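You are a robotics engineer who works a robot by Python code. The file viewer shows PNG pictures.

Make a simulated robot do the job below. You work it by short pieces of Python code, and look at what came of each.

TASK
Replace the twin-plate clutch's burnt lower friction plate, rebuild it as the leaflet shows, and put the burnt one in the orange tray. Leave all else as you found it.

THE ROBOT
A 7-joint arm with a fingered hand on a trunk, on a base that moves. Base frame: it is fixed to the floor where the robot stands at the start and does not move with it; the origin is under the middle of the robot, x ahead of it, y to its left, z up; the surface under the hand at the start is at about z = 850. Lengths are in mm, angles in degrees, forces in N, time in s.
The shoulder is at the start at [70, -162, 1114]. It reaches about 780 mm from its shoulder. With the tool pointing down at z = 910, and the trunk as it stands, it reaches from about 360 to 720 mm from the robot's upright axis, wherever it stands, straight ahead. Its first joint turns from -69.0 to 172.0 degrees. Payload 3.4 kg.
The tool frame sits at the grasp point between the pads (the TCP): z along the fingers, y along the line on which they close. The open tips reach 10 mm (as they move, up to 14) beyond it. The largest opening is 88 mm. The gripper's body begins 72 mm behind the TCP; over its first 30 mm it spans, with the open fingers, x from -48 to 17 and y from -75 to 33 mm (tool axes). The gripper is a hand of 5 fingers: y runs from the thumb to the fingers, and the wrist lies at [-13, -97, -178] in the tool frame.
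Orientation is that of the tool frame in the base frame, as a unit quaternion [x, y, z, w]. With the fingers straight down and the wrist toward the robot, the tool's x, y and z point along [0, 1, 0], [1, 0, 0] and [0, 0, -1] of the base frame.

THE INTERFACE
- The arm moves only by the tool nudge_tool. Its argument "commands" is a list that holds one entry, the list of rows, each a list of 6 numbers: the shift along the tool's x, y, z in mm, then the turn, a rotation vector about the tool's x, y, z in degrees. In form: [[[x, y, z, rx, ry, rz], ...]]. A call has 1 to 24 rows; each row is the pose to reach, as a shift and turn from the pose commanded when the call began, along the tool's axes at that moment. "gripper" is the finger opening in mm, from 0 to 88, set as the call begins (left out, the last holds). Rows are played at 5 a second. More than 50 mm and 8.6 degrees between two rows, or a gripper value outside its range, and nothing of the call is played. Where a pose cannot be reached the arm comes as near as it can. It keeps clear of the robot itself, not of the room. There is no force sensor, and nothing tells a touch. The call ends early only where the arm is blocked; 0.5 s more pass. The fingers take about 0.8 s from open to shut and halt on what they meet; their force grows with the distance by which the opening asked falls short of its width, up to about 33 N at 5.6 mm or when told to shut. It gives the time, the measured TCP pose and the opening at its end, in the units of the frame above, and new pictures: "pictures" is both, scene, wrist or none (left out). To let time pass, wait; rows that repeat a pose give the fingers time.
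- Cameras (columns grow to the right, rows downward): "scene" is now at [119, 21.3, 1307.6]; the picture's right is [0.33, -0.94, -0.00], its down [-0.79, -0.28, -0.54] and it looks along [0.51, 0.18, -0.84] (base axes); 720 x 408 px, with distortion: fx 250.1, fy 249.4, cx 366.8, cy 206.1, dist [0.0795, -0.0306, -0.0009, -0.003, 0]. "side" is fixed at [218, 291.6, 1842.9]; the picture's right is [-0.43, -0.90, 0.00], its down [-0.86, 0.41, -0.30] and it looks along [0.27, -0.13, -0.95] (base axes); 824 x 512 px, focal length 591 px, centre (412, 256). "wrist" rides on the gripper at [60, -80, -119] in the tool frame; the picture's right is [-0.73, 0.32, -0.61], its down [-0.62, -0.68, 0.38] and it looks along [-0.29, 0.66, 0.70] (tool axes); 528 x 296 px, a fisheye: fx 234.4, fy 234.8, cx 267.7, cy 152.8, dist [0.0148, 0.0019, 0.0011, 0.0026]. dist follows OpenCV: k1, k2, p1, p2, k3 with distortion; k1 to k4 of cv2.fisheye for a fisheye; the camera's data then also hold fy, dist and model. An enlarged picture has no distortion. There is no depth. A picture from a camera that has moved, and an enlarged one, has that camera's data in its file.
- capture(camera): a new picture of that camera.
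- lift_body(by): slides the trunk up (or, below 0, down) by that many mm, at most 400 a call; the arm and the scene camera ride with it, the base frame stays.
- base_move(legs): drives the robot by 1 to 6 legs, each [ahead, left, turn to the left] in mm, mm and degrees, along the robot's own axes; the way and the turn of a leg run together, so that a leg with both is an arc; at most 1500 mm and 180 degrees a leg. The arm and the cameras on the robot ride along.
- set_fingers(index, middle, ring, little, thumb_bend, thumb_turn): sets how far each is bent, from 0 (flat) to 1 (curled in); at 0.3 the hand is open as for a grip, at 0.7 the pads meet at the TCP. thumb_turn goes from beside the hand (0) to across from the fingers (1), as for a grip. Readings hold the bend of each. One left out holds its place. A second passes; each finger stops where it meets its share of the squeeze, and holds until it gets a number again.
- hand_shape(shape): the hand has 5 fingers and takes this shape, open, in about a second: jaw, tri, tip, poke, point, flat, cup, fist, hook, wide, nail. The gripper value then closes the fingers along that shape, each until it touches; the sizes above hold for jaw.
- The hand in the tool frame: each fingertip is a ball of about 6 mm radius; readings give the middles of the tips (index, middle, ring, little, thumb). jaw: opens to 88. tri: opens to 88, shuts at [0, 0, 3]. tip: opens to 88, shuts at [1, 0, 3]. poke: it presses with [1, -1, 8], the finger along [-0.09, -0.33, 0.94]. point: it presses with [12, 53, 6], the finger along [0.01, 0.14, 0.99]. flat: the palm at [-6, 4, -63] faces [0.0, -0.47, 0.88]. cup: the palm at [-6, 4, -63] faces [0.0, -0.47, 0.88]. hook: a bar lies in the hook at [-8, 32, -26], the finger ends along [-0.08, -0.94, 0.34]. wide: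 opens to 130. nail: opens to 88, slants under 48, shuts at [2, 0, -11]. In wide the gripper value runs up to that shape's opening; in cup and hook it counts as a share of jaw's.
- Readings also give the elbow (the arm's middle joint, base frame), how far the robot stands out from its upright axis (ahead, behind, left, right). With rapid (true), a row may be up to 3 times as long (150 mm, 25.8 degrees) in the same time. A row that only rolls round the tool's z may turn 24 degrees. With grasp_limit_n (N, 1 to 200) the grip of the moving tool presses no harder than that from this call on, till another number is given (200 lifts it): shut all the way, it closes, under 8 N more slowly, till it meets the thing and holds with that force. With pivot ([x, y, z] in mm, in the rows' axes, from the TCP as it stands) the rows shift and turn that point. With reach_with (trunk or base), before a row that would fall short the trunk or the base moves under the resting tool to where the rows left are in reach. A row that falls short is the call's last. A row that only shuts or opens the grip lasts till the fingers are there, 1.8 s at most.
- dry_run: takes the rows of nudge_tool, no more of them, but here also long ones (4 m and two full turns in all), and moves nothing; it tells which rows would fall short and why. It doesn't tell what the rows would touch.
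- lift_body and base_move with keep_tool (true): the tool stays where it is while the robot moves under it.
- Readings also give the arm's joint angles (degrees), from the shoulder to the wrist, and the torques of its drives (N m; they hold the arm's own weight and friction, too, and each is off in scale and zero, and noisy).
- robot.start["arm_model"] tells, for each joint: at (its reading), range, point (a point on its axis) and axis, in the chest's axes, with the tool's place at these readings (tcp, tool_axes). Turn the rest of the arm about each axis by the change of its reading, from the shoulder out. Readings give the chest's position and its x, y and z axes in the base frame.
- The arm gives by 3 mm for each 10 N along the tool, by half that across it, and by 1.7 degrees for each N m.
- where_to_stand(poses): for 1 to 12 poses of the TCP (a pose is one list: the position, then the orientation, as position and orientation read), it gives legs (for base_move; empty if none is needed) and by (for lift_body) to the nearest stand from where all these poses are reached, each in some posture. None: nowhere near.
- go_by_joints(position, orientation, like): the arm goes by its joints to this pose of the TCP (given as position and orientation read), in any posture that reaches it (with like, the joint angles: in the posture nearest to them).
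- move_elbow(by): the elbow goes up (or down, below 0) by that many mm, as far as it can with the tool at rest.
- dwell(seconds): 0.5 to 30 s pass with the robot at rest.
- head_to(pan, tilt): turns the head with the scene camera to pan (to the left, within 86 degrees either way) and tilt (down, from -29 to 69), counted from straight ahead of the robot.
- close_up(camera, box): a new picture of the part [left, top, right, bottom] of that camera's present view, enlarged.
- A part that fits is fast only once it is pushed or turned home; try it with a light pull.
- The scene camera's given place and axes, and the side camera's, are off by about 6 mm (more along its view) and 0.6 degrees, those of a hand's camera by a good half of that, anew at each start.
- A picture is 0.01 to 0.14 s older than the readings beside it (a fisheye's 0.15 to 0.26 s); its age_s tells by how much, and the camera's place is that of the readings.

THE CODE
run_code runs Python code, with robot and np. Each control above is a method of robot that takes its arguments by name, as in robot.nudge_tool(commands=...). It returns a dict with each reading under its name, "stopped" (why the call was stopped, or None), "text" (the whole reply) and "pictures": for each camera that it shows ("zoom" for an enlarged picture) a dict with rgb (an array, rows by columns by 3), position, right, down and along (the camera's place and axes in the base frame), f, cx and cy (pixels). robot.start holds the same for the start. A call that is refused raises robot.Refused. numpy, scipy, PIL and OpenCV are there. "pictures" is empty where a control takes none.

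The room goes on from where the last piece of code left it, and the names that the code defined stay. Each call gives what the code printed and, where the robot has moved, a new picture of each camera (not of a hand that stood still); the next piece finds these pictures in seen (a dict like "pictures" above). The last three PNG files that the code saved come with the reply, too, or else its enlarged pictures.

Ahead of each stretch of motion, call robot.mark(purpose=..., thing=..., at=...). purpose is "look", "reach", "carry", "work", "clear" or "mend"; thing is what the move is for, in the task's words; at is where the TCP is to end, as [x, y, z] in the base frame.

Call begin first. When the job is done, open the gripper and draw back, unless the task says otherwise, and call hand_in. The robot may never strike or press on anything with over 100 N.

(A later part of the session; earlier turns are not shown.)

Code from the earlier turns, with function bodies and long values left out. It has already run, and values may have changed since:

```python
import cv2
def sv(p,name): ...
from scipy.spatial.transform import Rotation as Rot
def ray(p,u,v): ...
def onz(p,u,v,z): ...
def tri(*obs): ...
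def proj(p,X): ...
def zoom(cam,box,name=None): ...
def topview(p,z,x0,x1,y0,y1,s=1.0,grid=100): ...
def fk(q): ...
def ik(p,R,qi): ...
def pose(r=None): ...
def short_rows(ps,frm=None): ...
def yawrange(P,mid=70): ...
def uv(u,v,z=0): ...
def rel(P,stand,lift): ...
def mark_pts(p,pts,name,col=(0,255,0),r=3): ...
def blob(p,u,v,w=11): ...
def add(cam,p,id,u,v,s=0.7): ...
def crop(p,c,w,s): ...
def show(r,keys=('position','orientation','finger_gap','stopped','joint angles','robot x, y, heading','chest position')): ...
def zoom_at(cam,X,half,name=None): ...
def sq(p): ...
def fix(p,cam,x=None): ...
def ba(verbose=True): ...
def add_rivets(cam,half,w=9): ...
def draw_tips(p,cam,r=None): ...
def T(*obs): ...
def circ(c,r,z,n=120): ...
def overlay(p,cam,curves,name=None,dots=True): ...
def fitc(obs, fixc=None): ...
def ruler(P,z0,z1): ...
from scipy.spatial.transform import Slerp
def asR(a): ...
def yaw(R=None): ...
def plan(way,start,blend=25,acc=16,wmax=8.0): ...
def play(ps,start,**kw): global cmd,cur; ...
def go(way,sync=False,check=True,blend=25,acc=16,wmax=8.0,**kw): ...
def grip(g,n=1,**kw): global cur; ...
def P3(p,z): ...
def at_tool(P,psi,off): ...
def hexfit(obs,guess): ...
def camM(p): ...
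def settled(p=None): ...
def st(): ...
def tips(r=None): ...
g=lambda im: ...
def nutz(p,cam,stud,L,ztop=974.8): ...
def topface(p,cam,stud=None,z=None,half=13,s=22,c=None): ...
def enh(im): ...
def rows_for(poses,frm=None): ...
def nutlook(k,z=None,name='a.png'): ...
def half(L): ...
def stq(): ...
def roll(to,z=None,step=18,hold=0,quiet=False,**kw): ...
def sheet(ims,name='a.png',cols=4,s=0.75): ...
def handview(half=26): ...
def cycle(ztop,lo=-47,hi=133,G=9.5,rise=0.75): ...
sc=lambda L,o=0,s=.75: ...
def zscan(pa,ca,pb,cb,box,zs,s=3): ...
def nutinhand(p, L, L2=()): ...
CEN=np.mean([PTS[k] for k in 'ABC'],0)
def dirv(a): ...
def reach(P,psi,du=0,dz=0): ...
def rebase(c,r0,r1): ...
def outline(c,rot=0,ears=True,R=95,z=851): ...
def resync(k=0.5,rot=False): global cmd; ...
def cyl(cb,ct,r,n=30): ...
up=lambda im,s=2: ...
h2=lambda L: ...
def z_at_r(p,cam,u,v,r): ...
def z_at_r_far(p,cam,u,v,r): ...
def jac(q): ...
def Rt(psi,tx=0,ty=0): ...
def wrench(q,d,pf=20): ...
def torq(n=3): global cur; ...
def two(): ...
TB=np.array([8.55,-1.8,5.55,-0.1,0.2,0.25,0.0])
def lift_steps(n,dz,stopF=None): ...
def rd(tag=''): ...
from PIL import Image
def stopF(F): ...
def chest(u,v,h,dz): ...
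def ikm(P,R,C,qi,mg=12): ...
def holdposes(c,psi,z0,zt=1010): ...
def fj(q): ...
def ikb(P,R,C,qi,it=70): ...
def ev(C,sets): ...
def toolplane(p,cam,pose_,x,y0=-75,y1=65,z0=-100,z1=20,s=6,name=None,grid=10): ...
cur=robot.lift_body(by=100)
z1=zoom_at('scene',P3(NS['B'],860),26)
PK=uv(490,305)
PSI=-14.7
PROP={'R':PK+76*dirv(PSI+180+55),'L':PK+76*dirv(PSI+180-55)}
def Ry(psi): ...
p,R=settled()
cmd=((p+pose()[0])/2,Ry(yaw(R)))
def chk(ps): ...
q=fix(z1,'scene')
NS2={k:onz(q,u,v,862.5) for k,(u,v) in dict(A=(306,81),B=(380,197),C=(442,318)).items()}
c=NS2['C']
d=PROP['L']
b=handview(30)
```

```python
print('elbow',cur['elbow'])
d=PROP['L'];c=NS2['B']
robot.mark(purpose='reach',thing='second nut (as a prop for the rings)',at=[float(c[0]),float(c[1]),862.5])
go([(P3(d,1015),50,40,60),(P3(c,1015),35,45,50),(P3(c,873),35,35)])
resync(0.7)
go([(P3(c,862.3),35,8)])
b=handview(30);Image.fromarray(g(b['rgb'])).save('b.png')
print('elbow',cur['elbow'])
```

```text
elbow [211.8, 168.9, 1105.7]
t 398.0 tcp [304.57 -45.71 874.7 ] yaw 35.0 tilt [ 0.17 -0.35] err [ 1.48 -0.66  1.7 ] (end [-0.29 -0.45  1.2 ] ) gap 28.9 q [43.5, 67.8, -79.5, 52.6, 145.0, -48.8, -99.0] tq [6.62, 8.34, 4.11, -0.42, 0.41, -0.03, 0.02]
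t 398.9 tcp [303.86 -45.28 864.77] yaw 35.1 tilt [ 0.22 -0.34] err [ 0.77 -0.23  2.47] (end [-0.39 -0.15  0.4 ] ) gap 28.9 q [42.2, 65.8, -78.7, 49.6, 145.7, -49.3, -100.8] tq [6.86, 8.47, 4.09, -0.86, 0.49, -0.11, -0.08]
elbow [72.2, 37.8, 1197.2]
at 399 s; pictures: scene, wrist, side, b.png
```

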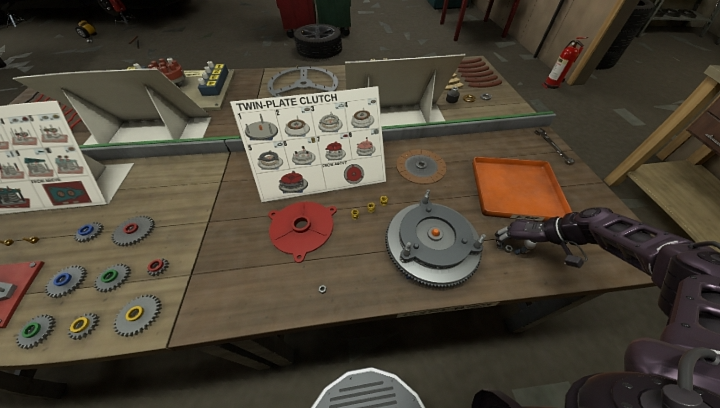

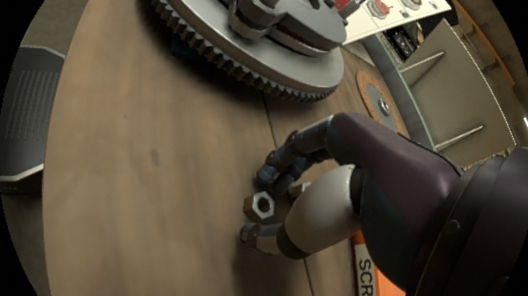

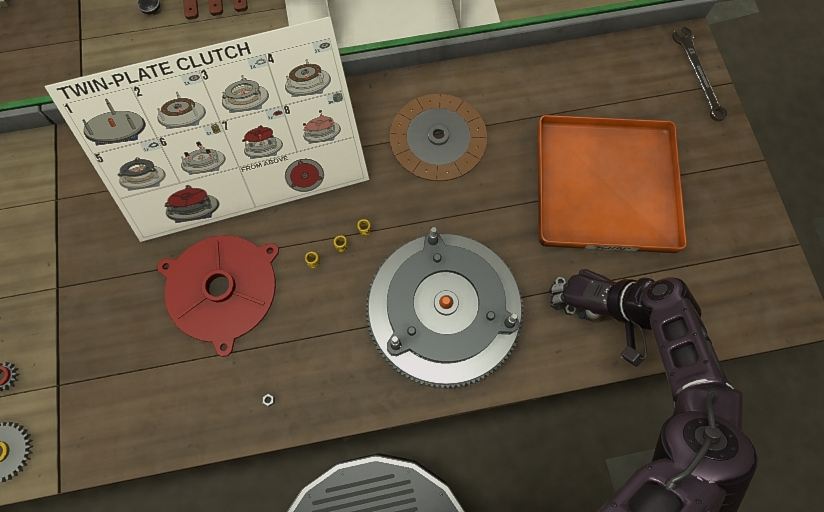

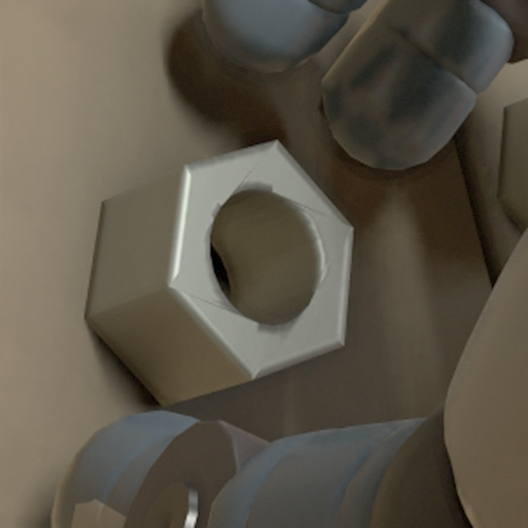

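```python
c=NS2['B'];d=PROP['R']
play([(cmd[0]+[0,0,-1.5],cmd[1])]*3,cmd,gripper=9.5,grasp_limit_n=8);st()
b=handview(30);Image.fromarray(g(b['rgb'])).save('a.png')
assert 9.5<cur['finger_gap']<19
robot.mark(purpose='carry',thing='second nut (as a prop for the rings)',at=[float(d[0]),float(d[1]),862])
go([(P3(c,1012),35,40,50),(P3(d,1012),30,45,50),(P3(d,873),30,35)])
resync(0.5)
go([(P3(d,862.0),30,6)])
b=handview(30);Image.fromarray(g(b['rgb'])).save('b.png')
robot.mark(purpose='clear',thing='second nut (as a prop for the rings)',at=[float(d[0]),float(d[1]),900])
grip(30,2)
b=handview(30);Image.fromarray(g(b['rgb'])).save('c.png');print('elbow',cur['elbow'])
```

```text
t 400.0 tcp [303.71 -48.13 861.9 ] yaw 35.0 tilt [-0.   -0.39] err [ 0.62 -3.08  1.1 ] (end [-0.29 -1.25  0.5 ] ) gap 12.7 q [42.2, 65.4, -78.6, 48.8, 145.7, -49.6, -101.1] tq [7.38, 7.91, 3.75, -0.91, 0.45, -0.12, 0.02]
t 404.1 tcp [354.04 351.72 873.19] yaw 30.1 tilt [0.13 0.04] err [-1.94 -0.92  0.19] (end [-1.68 -0.84 -1.8 ] ) gap 13.3 q [37.3, 46.2, -82.4, 115.6, 20.9, -46.9, 39.0] tq [6.94, 2.26, 4.7, 2.84, -0.21, 0.36, 0.04]
t 404.8 tcp [356.88 352.11 862.53] yaw 30.1 tilt [0.16 0.08] err [ 0.91 -0.53  0.53] (end [-0.48 -0.04  0.4 ] ) gap 13.2 q [36.6, 45.5, -82.5, 113.4, 20.3, -45.5, 38.7] tq [7.0, 2.15, 4.16, 2.29, -0.11, 0.43, -0.02]
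t 406.3 tcp [355.45 352.49 862.05] yaw 30.1 tilt [-0.1  -0.28] err [-0.53 -0.15  0.05] (end [-0.48  0.16  0.  ] ) gap 31.1 q [36.7, 45.2, -82.6, 113.4, 20.3, -46.1, 38.6] tq [7.35, 2.58, 4.13, 2.84, -0.1, 0.32, 0.01]
tips [[6.5, 21.5, 3.3], [-8.5, 21.1, 2.5], [-21.2, -5.4, -47.2], [-30.6, -7.2, -53.2], [-1.0, -21.7, 1.6]]
elbow [130.0, 96.0, 1119.3]
at 406 s; pictures: scene, wrist, side, a.png, b.png, c.png
```

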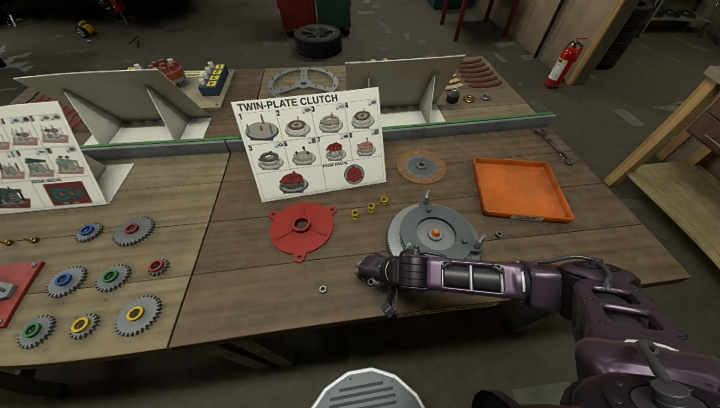

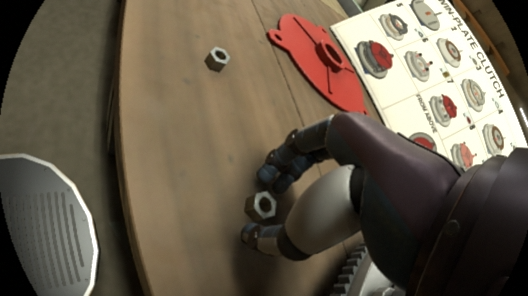

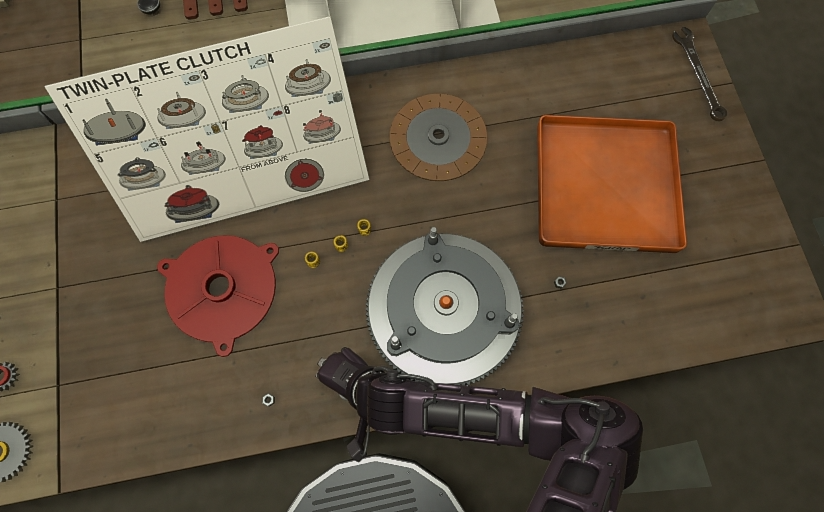

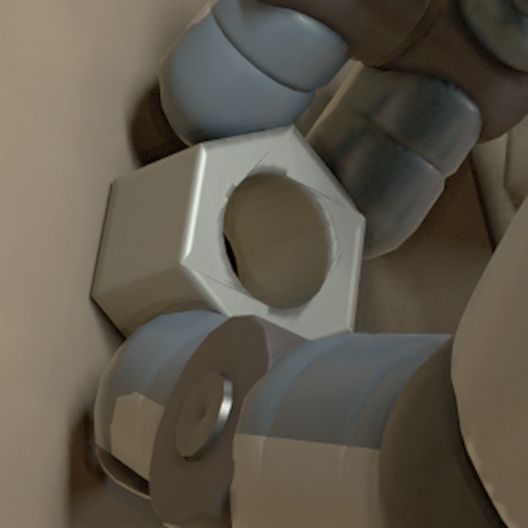

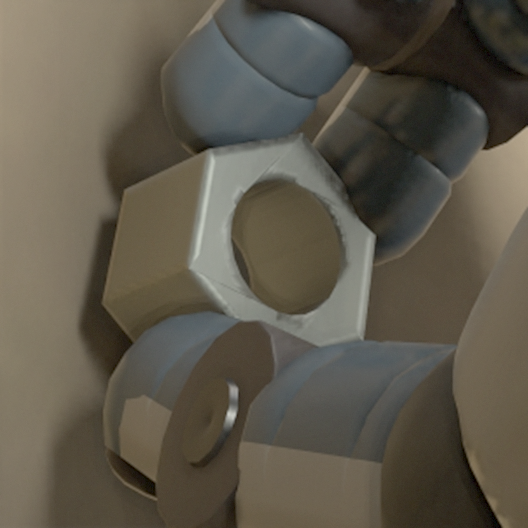

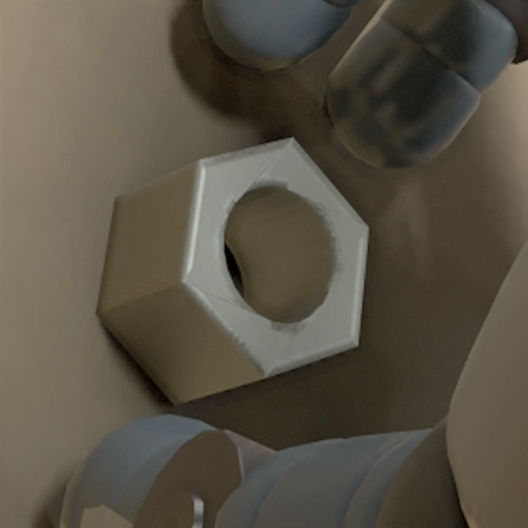

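```python
def Rh(tau,rho=6,dl=-10.2,psi=None):
    psi=PSI if psi is None else psi
    return Ry(psi)@Rot.from_euler('XYZ',[tau,rho,dl],degrees=True).as_matrix()
def ringM(psi=None):
    psi=PSI if psi is None else psi
    return np.array([-dirv(psi),dirv(psi+90),[0,0,1.]]).T   # columns: outward, left, up
def to_ring(X,c=None): return (np.array(X)-P3(CEN if c is None else c,0))@ringM()
def fr_ring(x,c=None): return P3(CEN if c is None else c,0)+ringM()@np.array(x,float)
def fing(**kw):
    global cur
    cur=robot.set_fingers(**kw);print(cur['time'],'bend',cur['bend'],'tips',[cur['fingertips'][k] for k in(0,1,2,4)],cur['stopped'])
TH=np.array([0,-50,1.])
Pst=fr_ring([104.5,0,914.5+50])-Rh(-8)@TH
robot.mark(purpose='reach',thing='pressure ring',at=[float(x) for x in Pst-[0,0,50]])
d=PROP['R']
go([(P3(d,1005),25,40,50),(P3(Pst,1005),Rh(-8),45,25),(Pst,Rh(-8),30)],grasp_limit_n=25)
fing(index=0.545,middle=0.58,ring=0.585,little=1.0,thumb_bend=0.30,thumb_turn=1.0)
print(to_ring(tips()));print('elbow',cur['elbow'],cur['joint angles'])
```

```text
t 409.2 tcp [340.02 172.31 975.58] yaw -4.3 tilt [9.44 3.4 ] err [-2.13 -0.06  2.33] (end [-2.65  0.93  3.05] ) gap 31.1 q [30.1, 78.5, -66.6, 129.4, 12.7, -41.3, 73.0] tq [5.7, 6.37, 4.58, 1.8, -0.21, 0.18, 0.01]
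410.4 bend [0.54, 0.57, 0.77, 1.0, 0.35, 0.98] tips [[4.5, 23.8, 3.1], [-10.0, 20.4, 2.5], [-22.0, 4.1, -21.2], [0.2, -51.4, 1.2]] None
[[  35.3    17.14  976.88]
 [  35.92    2.28  975.91]
 [  52.88  -14.72  995.78]
 [  68.07  -27.89 1026.97]
 [ 107.77   -0.64  966.4 ]]
elbow [17.6, 21.8, 1237.2] [30.1, 78.5, -66.6, 129.4, 12.8, -41.3, 73.0]
at 410 s; pictures: scene, wrist, side
```

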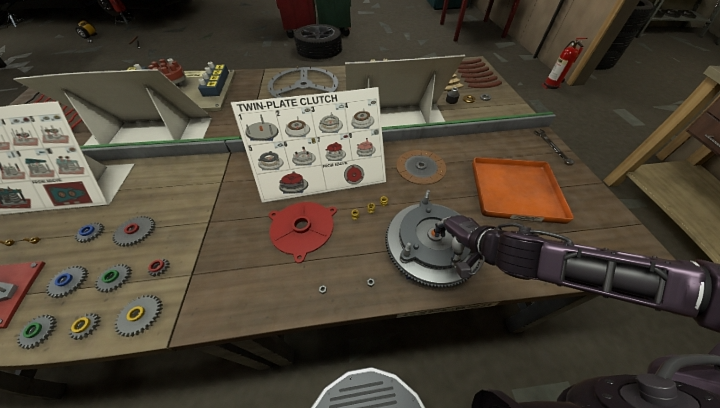

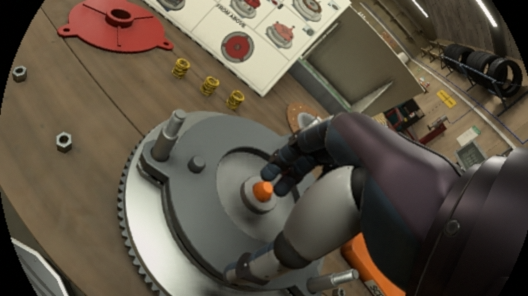

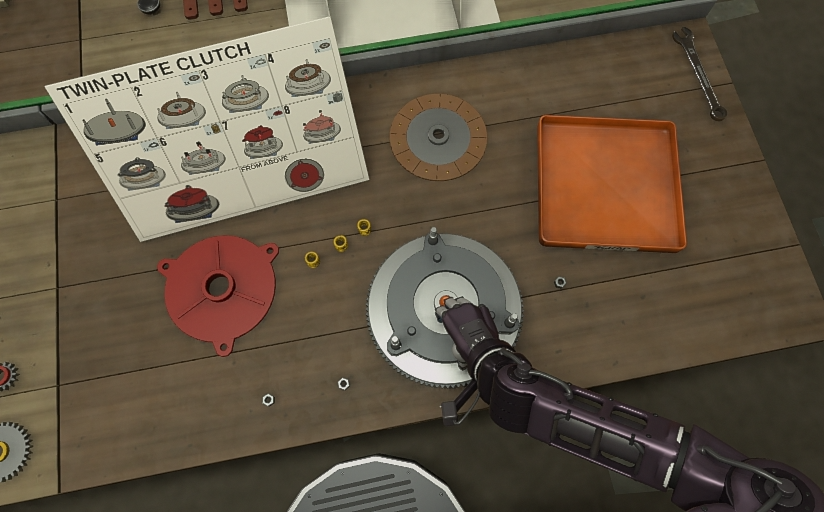

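```python
fing(ring=0.585,little=0.585)
print(cur['fingertips']);print(to_ring(tips()))
a=zoom_at('scene',cmd[0],30,'a.png');b=zoom('wrist',[220,140,340,296],'b.png')
```

```text
411.8 bend [0.54, 0.57, 0.64, 0.8, 0.35, 0.98] tips [[4.5, 23.8, 3.1], [-10.0, 20.4, 2.5], [-22.3, 15.0, -3.1], [0.2, -51.4, 1.2]] None
[[4.5, 23.8, 3.1], [-10.0, 20.4, 2.5], [-22.3, 15.0, -3.1], [-32.7, 0.8, -30.3], [0.2, -51.4, 1.2]]
[[  35.32   17.14  976.86]
 [  35.93    2.28  975.89]
 [  39.63  -11.28  979.67]
 [  55.36  -26.68 1003.45]
 [ 107.78   -0.63  966.39]]
at 412 s; pictures: scene, wrist, side, a.png, b.png
```

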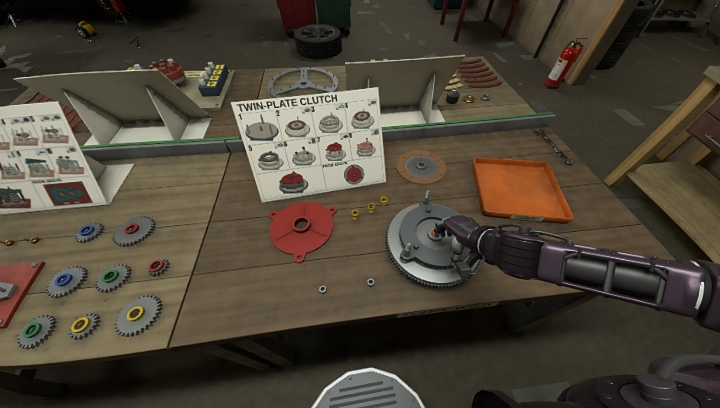

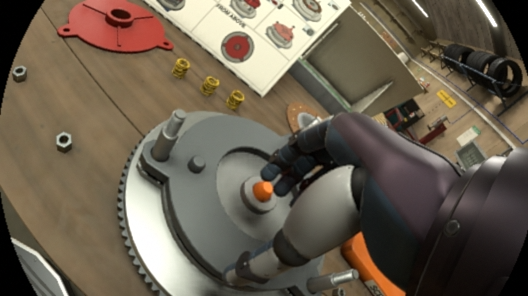

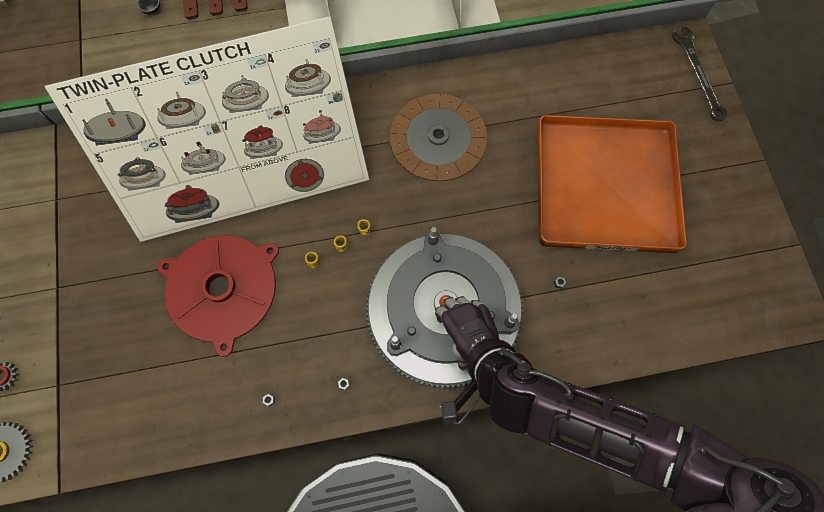

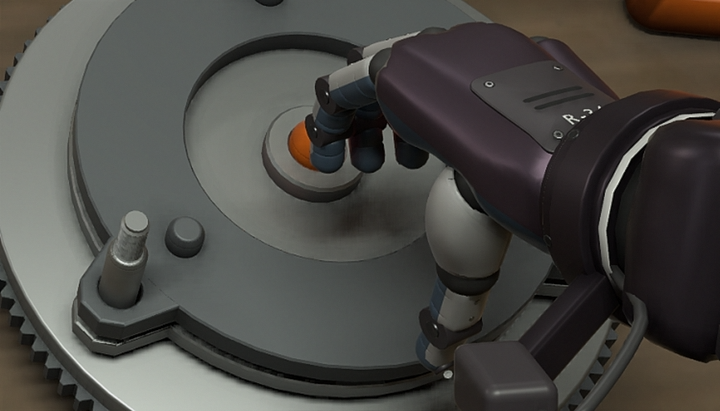

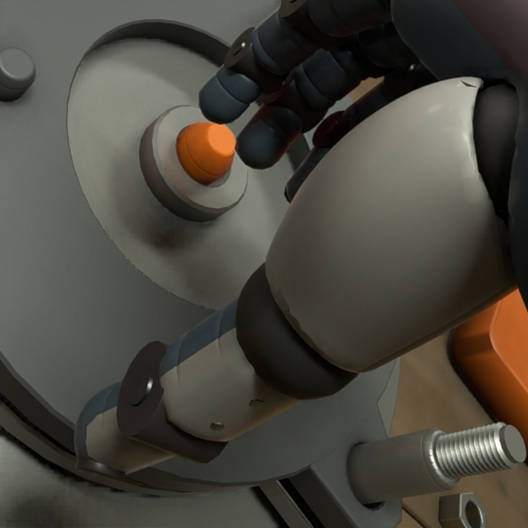

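```python
r=robot.capture(camera='wrist');print(r['text'])
cur=robot.dwell(seconds=0.5);print(cur['text'])
```

```text
taken
time: 412.3
position: [339.6, 173.3, 976.4]
orientation: [0.729, 0.679, 0.081, 0.034]
finger_gap: 59.4
shape: fingers
bend: [0.54, 0.57, 0.58, 0.76, 0.35, 0.98]
fingertips: [[4.5, 23.8, 3.1], [-10.0, 20.4, 2.5], [-23.2, 19.3, -0.1], [-33.3, 3.9, -24.1], [0.2, -51.4, 1.2]]
joint angles: [30.1, 78.5, -66.6, 129.4, 12.8, -41.3, 73.0]
joint torques: [5.11, 6.54, 4.64, 1.57, -0.25, 0.17, 0.01]
elbow: [17.6, 21.8, 1237.2]
trunk travel left (down, up): [-793.0, 147.0]
robot x, y, heading: [5.0, 495.3, -13.9]
stands out: [451.0, 261.0, 261.0, 529.0]
chest position: [4.6, 494.4, 1307.8]
chest axes: [[0.9714, -0.2373, -0.0001], [0.2373, 0.9714, 0.0022], [-0.0004, -0.0021, 1.0]]
head pan, tilt: [-7.9, 52.1]
at 412 s; pictures: scene, wrist, side
```

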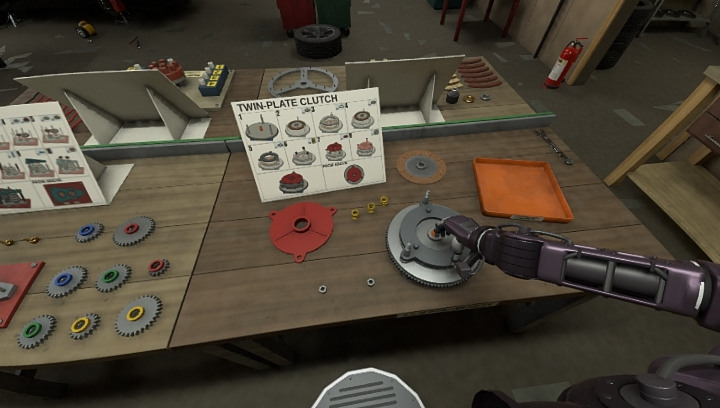

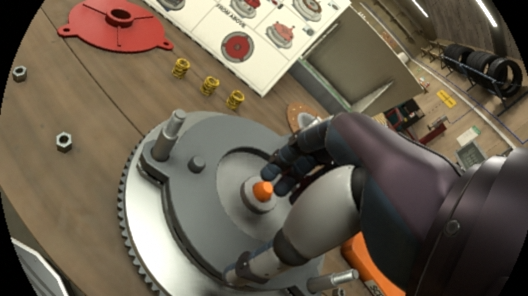

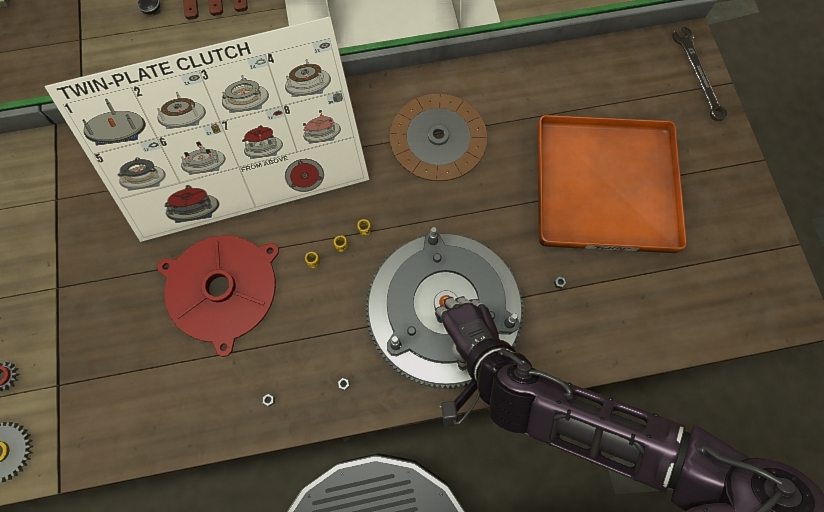

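```python
def meas():
    p,R=settled();p2,R2=pose();pm=(p+p2)/2;Rm=Rot.from_matrix(np.array([R,R2])).mean().as_matrix()
    return pm,Rm
def rtips(c=None):
    pm,Rm=meas();return to_ring(pm+np.array(cur['fingertips'])@Rm.T,c)
def rstate(tag='',c=None,force=True):
    pm,Rm=meas();t_=rtips(c);e=Rot.from_matrix(Ry(PSI).T@Rm).as_euler('XYZ',degrees=True)
    s='%s t%.1f tau/rho/dl %s err %s'%(tag,cur['time'],e.round(1),((pm-cmd[0])@ringM()).round(1))
    if force:
        F=wrench(cur['joint angles'],np.array(cur['joint torques'])-gtorque(cur['joint angles']),20)[:3];s+=' F(out,left,up) %s'%((Rm@F)@ringM()).round(1)
    print(s);print('   tips',[list(x.round(1)) for x in t_[[0,1,2,4]]],'tool',[cur['fingertips'][k] for k in (0,1,2,4)])
    return t_
def gtorque(q): return TB
def mv(d,R=None,n=1,piv=None,**kw):
    # shift by d (out,left,up), turning to R about the tool point piv
    R=cmd[1] if R is None else R;piv=np.zeros(3) if piv is None else np.array(piv,float)
    A=cmd[0]+cmd[1]@piv;sl=Slerp([0,1],Rot.from_matrix(np.array([cmd[1],R])));D=ringM()@np.array(d,float);ps=[]
    for i in range(1,n+1):
        s=i/n;s=s*s*(3-2*s) if n>3 else s;Ri=sl(s).as_matrix();ps.append((A+D*s-Ri@piv,Ri))
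    return play(ps,cmd,**kw)
t_=rtips();mv([106.3-t_[4,0],-t_[4,1],931-t_[1,2]],n=5)
t_=rstate('near',force=False)
mv([105.8-t_[4,0],-t_[4,1]*0.7,923.3-t_[1,2]],n=2)
t_=rstate('down',force=False);TB=torq(3);print(TB)
a=zoom_at('scene',fr_ring([75,0,920]),22,'a.png');b=zoom('wrist',[220,140,340,296],'b.png')
```

```text
near t413.8 tau/rho/dl [ -8.2   5.7 -10.3] err [ 1.6 -1.5  1.1]
   tips [[np.float64(33.1), np.float64(16.4), np.float64(930.3)], [np.float64(33.8), np.float64(1.6), np.float64(929.3)], [np.float64(32.7), np.float64(-11.8), np.float64(930.7)], [np.float64(105.6), np.float64(-1.4), np.float64(919.9)]] tool [[4.5, 23.8, 3.1], [-10.0, 20.4, 2.5], [-23.2, 19.3, -0.1], [0.2, -51.4, 1.2]]
down t414.6 tau/rho/dl [ -8.3   5.6 -10.1] err [-0.1 -0.8  1. ]
   tips [[np.float64(31.5), np.float64(18.0), np.float64(924.2)], [np.float64(32.2), np.float64(3.1), np.float64(923.2)], [np.float64(31.1), np.float64(-10.3), np.float64(924.7)], [np.float64(104.0), np.float64(0.4), np.float64(913.8)]] tool [[4.5, 23.8, 3.1], [-10.0, 20.4, 2.5], [-23.2, 19.3, -0.1], [0.2, -51.4, 1.2]]
[ 5.34  6.83  4.56  1.83 -0.26  0.11  0.  ]
at 416 s; pictures: scene, wrist, side, a.png, b.png
```

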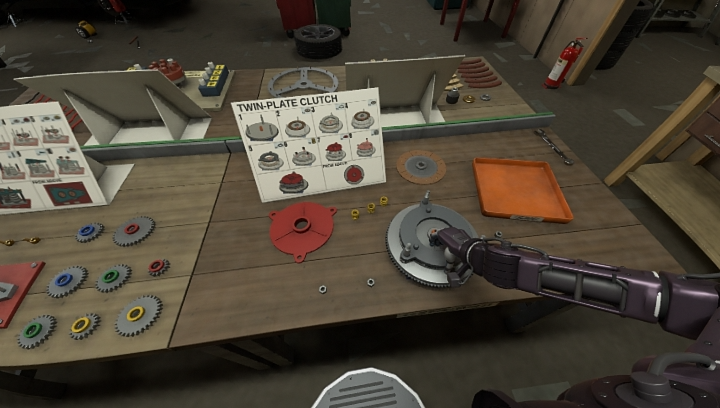

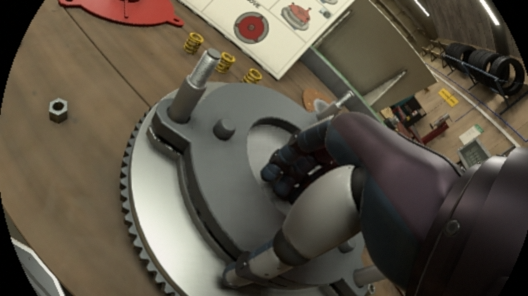

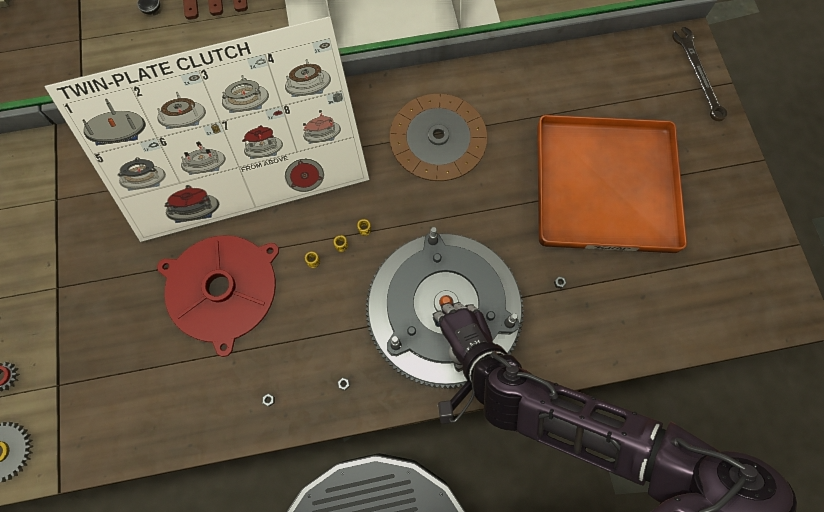

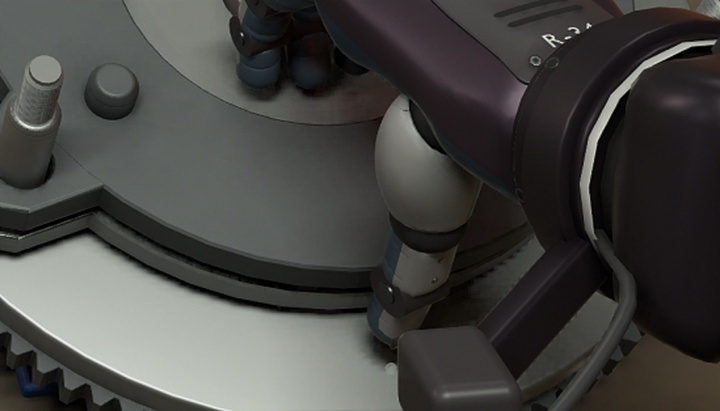

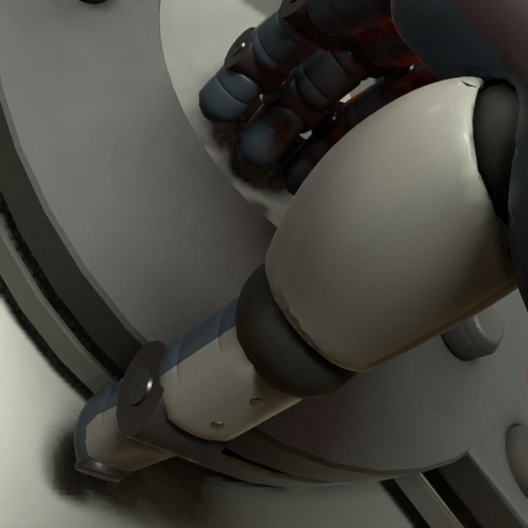

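```python
robot.mark(purpose='work',thing='pressure ring: raise its near side to get the fingers under it',at=[float(x) for x in cmd[0]+[0,0,8]])
fing(thumb_bend=0.48,little=0.52)
t_=rstate('thumb')
cur=robot.dwell(seconds=0.5);t_=rstate('thumb')
def views(z=920,c=None):
    a=zoom_at('scene',fr_ring([75,0,z],c),22);b=zoom('wrist',[220,140,340,296])
    Image.fromarray(g(a['rgb'])).save('a.png');Image.fromarray(g(b['rgb'])).save('b.png');return a,b
va,vb=views()
```

```text
416.9 bend [0.54, 0.57, 0.58, 0.52, 0.55, 1.0] tips [[4.5, 23.8, 3.1], [-9.0, 18.6, 2.8], [-23.2, 19.3, -0.1], [-0.8, -33.0, 1.5]] None
thumb t416.9 tau/rho/dl [ -8.1   5.7 -10.1] err [ 7.8 -1.3 -1. ] F(out,left,up) [-14.4   1.3   3.3]
   tips [[np.float64(39.5), np.float64(17.4), np.float64(922.0)], [np.float64(42.0), np.float64(3.2), np.float64(920.6)], [np.float64(39.1), np.float64(-10.8), np.float64(922.5)], [np.float64(93.9), np.float64(2.2), np.float64(914.4)]] tool [[4.5, 23.8, 3.1], [-9.0, 18.6, 2.8], [-23.2, 19.3, -0.1], [-0.8, -33.0, 1.5]]
thumb t417.4 tau/rho/dl [ -7.8   5.8 -10.2] err [ 6.5 -0.5  0.1] F(out,left,up) [-10.9  -0.6   2.5]
   tips [[np.float64(38.1), np.float64(18.3), np.float64(923.1)], [np.float64(38.9), np.float64(4.3), np.float64(920.1)], [np.float64(37.7), np.float64(-9.9), np.float64(923.5)], [np.float64(95.0), np.float64(2.0), np.float64(913.6)]] tool [[4.5, 23.8, 3.1], [-9.3, 20.1, 4.5], [-23.2, 19.3, -0.1], [-1.5, -35.8, 3.1]]
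at 417 s; pictures: scene, wrist, side, a.png, b.png
```

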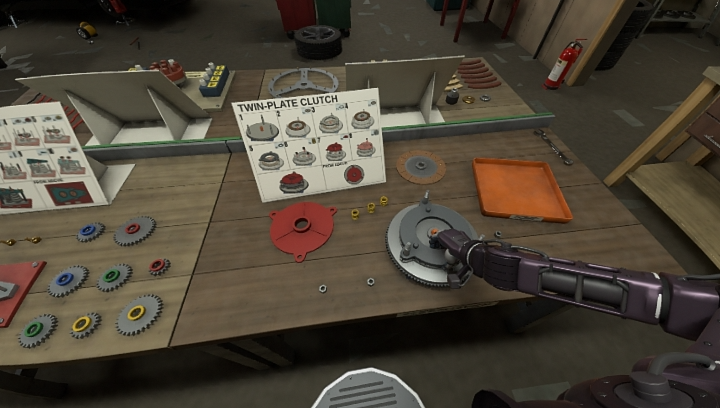

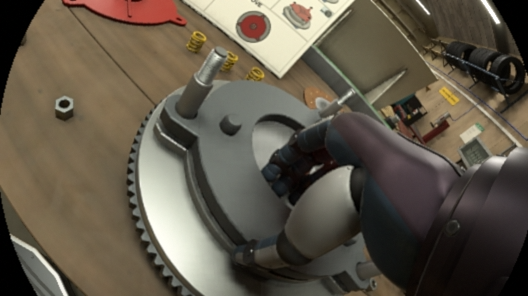

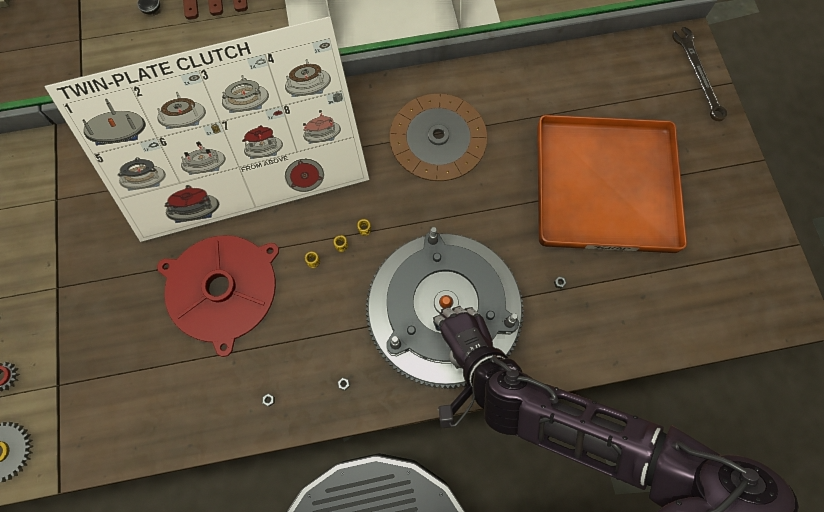

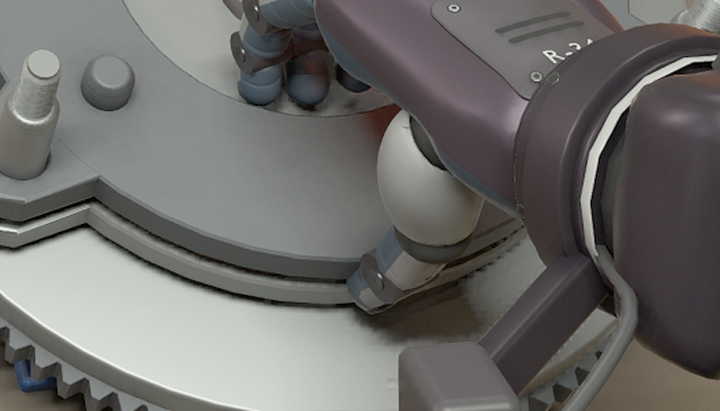

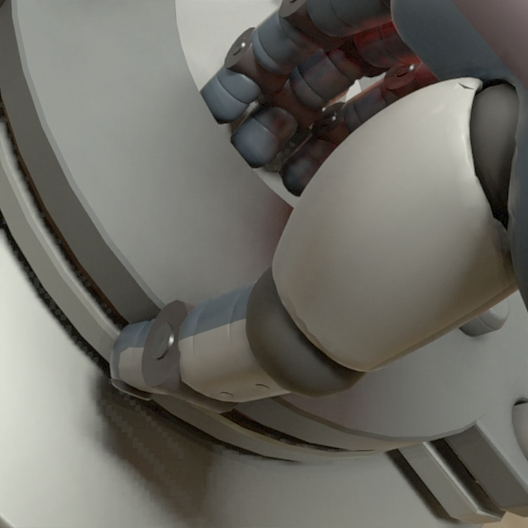

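```python
MF=np.array([-9.5,20,3.])
mv([0,0,3.5],Rh(1),n=4,piv=MF)
t_=rstate('half')
va,vb=views(925)
def ringcurves(th,z0=916,h=10,sh=0,piv=-90,c=None,dz=0,lat=0,roll_=0):
    out=[];a_=np.linspace(0,2*np.pi,240);t=np.radians(th);ro=np.radians(roll_)
    for r,z in((95,0),(95,h),(52.3,h),(52.3,0)):
        x=r*np.cos(a_)-piv;y=r*np.sin(a_);zz=z+y*np.sin(ro)
        X=np.stack([piv+sh+x*np.cos(t)-zz*np.sin(t),y+lat,z0+dz+x*np.sin(t)+zz*np.cos(t)],1)
        out.append(P3(CEN if c is None else c,0)+X@ringM().T)
    return out
overlay(dict(va,rgb=g(va['rgb'])),'scene',ringcurves(2.7,sh=-1.5),'c.png');
```

```text
half t418.8 tau/rho/dl [  0.8   5.8 -10.1] err [ 6.9  0.  -2.8] F(out,left,up) [-12.3   1.7   6.8]
   tips [[np.float64(38.3), np.float64(18.8), np.float64(923.6)], [np.float64(38.8), np.float64(5.6), np.float64(922.0)], [np.float64(37.9), np.float64(-9.4), np.float64(923.9)], [np.float64(95.9), np.float64(4.8), np.float64(922.0)]] tool [[4.5, 23.8, 3.1], [-8.5, 21.0, 3.4], [-23.2, 19.3, -0.1], [0.6, -35.3, 4.1]]
at 419 s; pictures: scene, wrist, side, a.png, b.png, c.png
```

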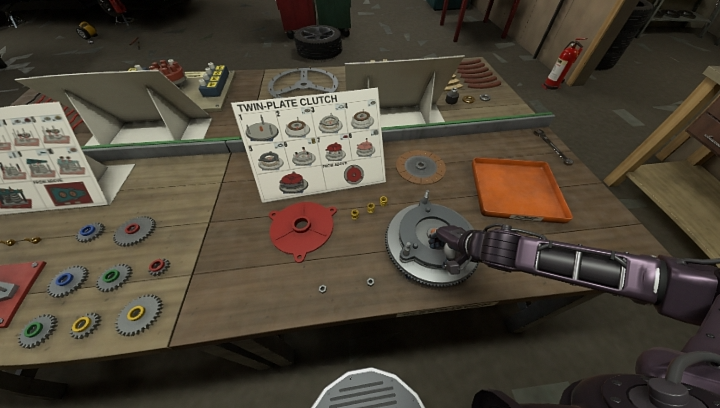

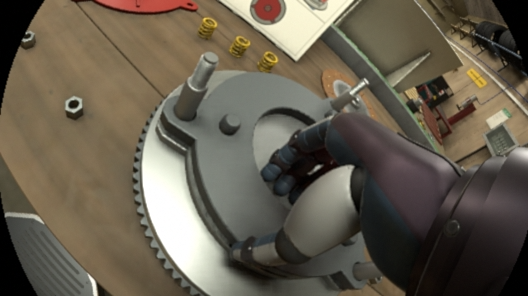

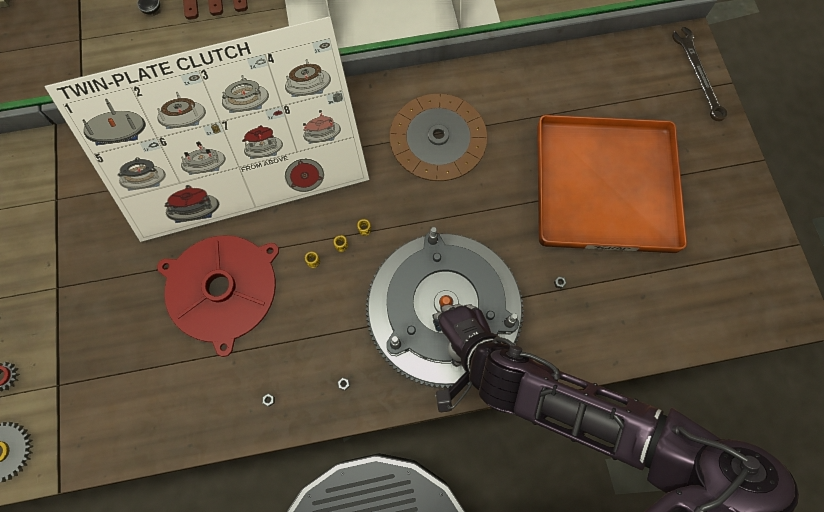

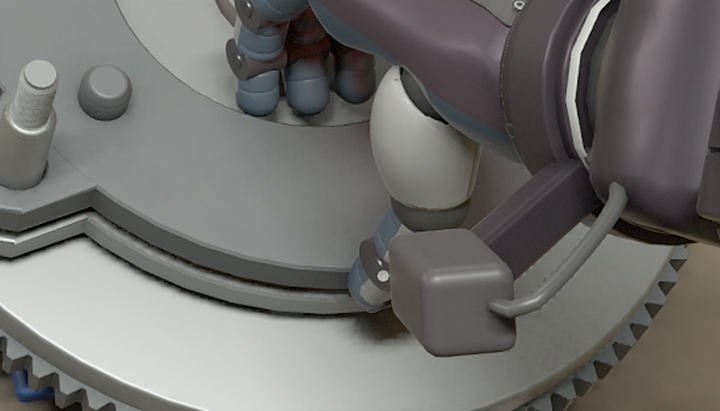

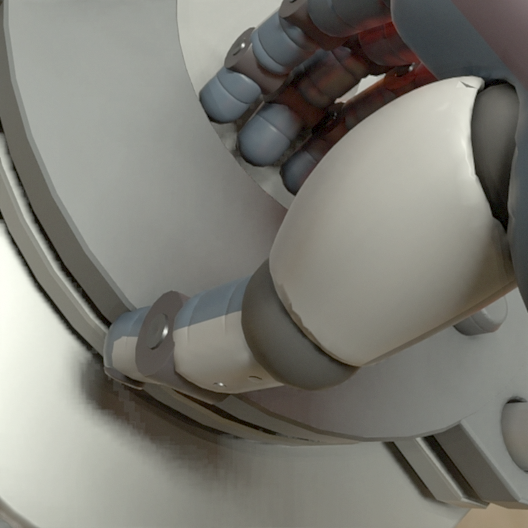

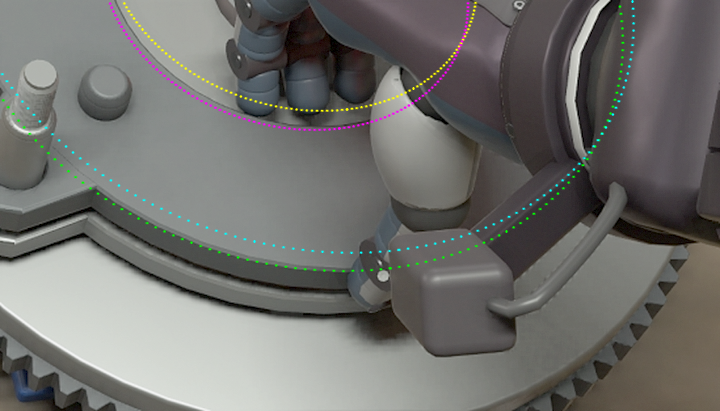

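```python
def ov2(va,vb,curves,name='c.png'):
    pm,Rm=meas();tp=pm+np.array(cur['fingertips'])@Rm.T
    ims=[]
    for v_,cam in((va,'scene'),(vb,'wrist')):
        im=overlay(dict(v_,rgb=g(v_['rgb'])),cam,curves);q=fix(v_,cam)
        for X in tp[[0,1,2,4]]:
            u,v=proj(q,X)[0];rad=6*q['f']/((X-q['position'])@q['along']);cv2.circle(im,(int(u*16),int(v*16)),int(rad*16),(255,60,0),1,cv2.LINE_AA,4)
        ims.append(im)
    H=max(i.shape[0] for i in ims);out=np.hstack([np.pad(i,((0,H-i.shape[0]),(0,0),(0,0))) for i in ims]);Image.fromarray(out).save(name)
ov2(va,vb,ringcurves(0,sh=-1.5)+[circ(CEN,95,911.5,200),circ(CEN,95,903.5,200)])
a=zoom_at('scene',fr_ring([97,10,915]),10);Image.fromarray(g(a['rgb'])).save('a.png')
b=zoom('wrist',[228,220,278,270]);Image.fromarray(g(b['rgb'])).save('b.png')
```

```text
at 419 s; pictures: c.png, a.png, b.png
```

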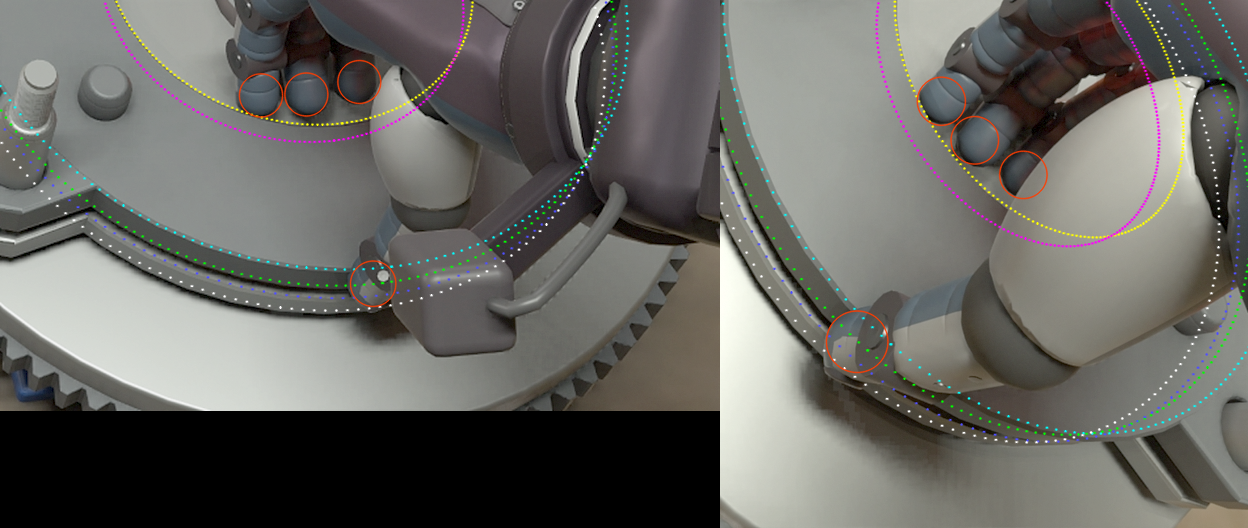

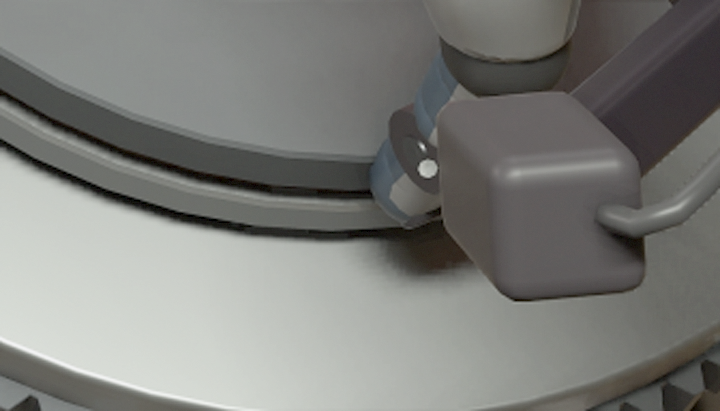

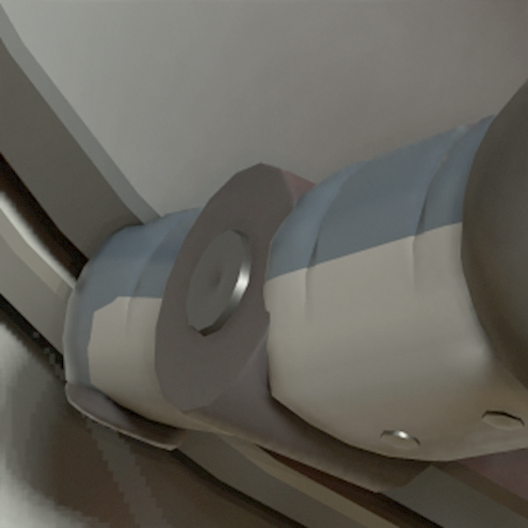

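```python
tq=torq(4);qq=np.array(cur['joint angles']);J=jac(qq);pm,Rm=meas()
print('dtau',tq-TB);
for nm,d in (('in',-ringM()[:,0]),('up',ringM()[:,2])):
    f_=Rm.T@d*10;print(nm,J@np.r_[f_,np.cross(np.array([0,-35,3])/1000,f_)])
print(cur['text']);rstate('now');
```

```text
dtau [ 7.89 -1.06  6.96 -0.79 -1.54  1.19  0.11]
in [ 3.85 -0.35  3.48 -1.45 -1.16  0.4  -0.  ]
up [ 2.98  0.6   2.7   1.51 -0.18  0.52  0.14]
time: 420.3
position: [337.5, 174.8, 926.0]
orientation: [0.734, 0.677, 0.039, -0.033]
finger_gap: 43.8
shape: fingers
bend: [0.54, 0.57, 0.58, 0.52, 0.42, 1.0]
fingertips: [[4.5, 23.8, 3.1], [-8.5, 21.0, 3.4], [-23.2, 19.3, -0.1], [-35.3, 27.6, -10.7], [0.6, -35.3, 4.1]]
joint angles: [35.6, 72.3, -73.8, 119.9, 24.2, -40.5, 65.0]
joint torques: [13.16, 5.75, 11.67, 0.96, -1.77, 1.29, 0.11]
elbow: [40.2, 27.1, 1216.5]
trunk travel left (down, up): [-793.0, 147.0]
robot x, y, heading: [5.0, 495.3, -13.9]
stands out: [453.0, 261.0, 261.0, 519.0]
chest position: [1.4, 494.9, 1308.3]
chest axes: [[0.9714, -0.2373, 0.0023], [0.2373, 0.9714, 0.0026], [-0.0028, -0.002, 1.0]]
head pan, tilt: [-7.9, 52.1]
now t420.3 tau/rho/dl [  0.8   5.8 -10.1] err [ 6.7 -0.2 -2.6] F(out,left,up) [-13.3   1.3   6.6]
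   tips [[np.float64(38.1), np.float64(18.5), np.float64(923.8)], [np.float64(38.6), np.float64(5.3), np.float64(922.2)], [np.float64(37.7), np.float64(-9.7), np.float64(924.1)], [np.float64(95.6), np.float64(4.5), np.float64(922.2)]] tool [[4.5, 23.8, 3.1], [-8.5, 21.0, 3.4], [-23.2, 19.3, -0.1], [0.6, -35.3, 4.1]]
at 420 s; pictures: scene, wrist, side
```

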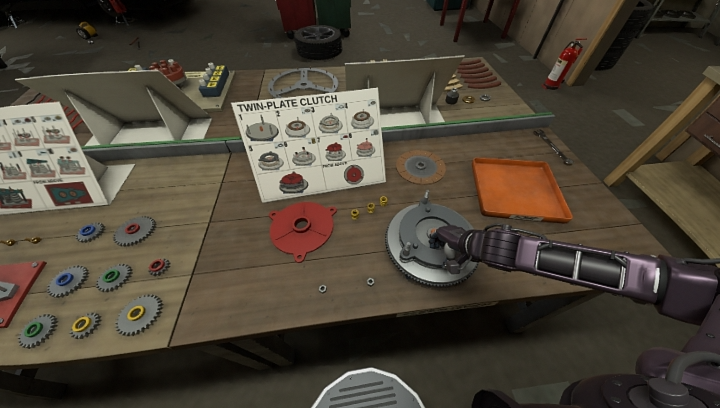

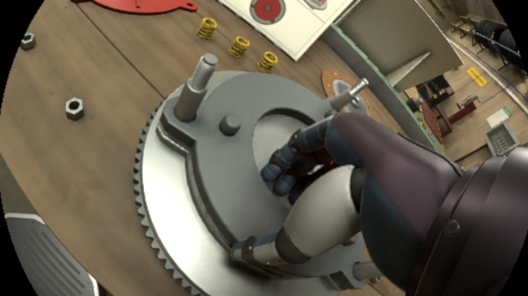

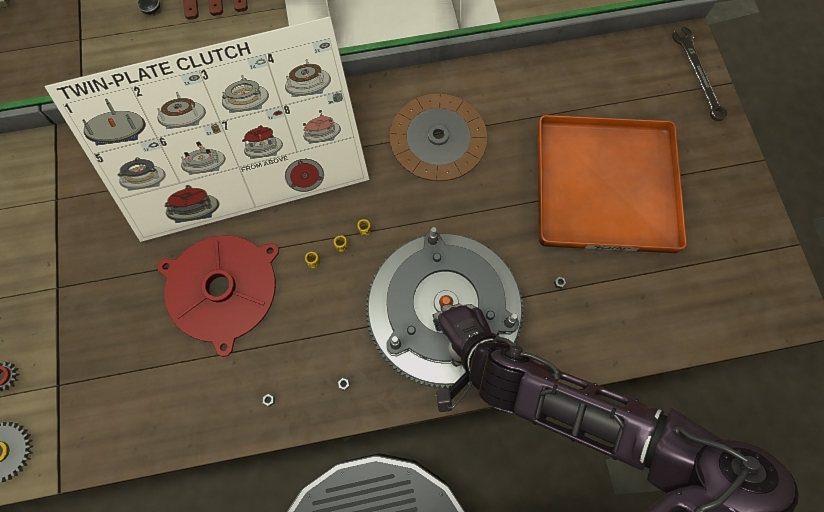

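```python
THp=np.array([0,-35,3.])
mv([0,-1.5,-2.5],Rh(2.5),n=2,piv=THp,grasp_limit_n=200)
rstate('lowered')
fing(index=0.69,middle=0.72,ring=0.72,thumb_bend=0.55)
cur=robot.dwell(seconds=0.6);t_=rstate('pinch');print(cur['bend'])
va,vb=views(922);ov2(va,vb,ringcurves(0,sh=-1))
```

```text
lowered t421.2 tau/rho/dl [  2.6   5.8 -10.1] err [ 6.7  1.7 -1.4] F(out,left,up) [-15.5   1.3  -0.2]
   tips [[np.float64(38.1), np.float64(19.0), np.float64(921.0)], [np.float64(38.6), np.float64(5.8), np.float64(919.4)], [np.float64(37.7), np.float64(-9.2), np.float64(921.3)], [np.float64(95.3), np.float64(5.3), np.float64(920.9)]] tool [[4.5, 23.8, 3.1], [-8.5, 21.0, 3.4], [-23.2, 19.3, -0.1], [0.8, -34.9, 4.3]]
422.4 bend [0.63, 0.72, 0.72, 0.52, 0.41, 1.0] tips [[5.4, 10.5, 5.0], [-9.4, 3.4, 1.0], [-24.7, 0.9, -1.7], [-1.6, -44.0, 1.5]] None
pinch t423.0 tau/rho/dl [  2.3   6.1 -10. ] err [-0.5  2.3 -0.6] F(out,left,up) [ 1.4 -3.3  5.4]
   tips [[np.float64(44.2), np.float64(18.3), np.float64(920.4)], [np.float64(48.5), np.float64(2.2), np.float64(922.9)], [np.float64(48.1), np.float64(-12.4), np.float64(925.5)], [np.float64(96.6), np.float64(1.7), np.float64(924.2)]] tool [[5.4, 10.5, 5.0], [-9.4, 3.4, 1.0], [-23.5, 1.3, -3.2], [-1.6, -44.0, 1.5]]
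[0.62, 0.72, 0.72, 0.51, 0.41, 1.0]
at 423 s; pictures: scene, wrist, side, a.png, b.png, c.png
```

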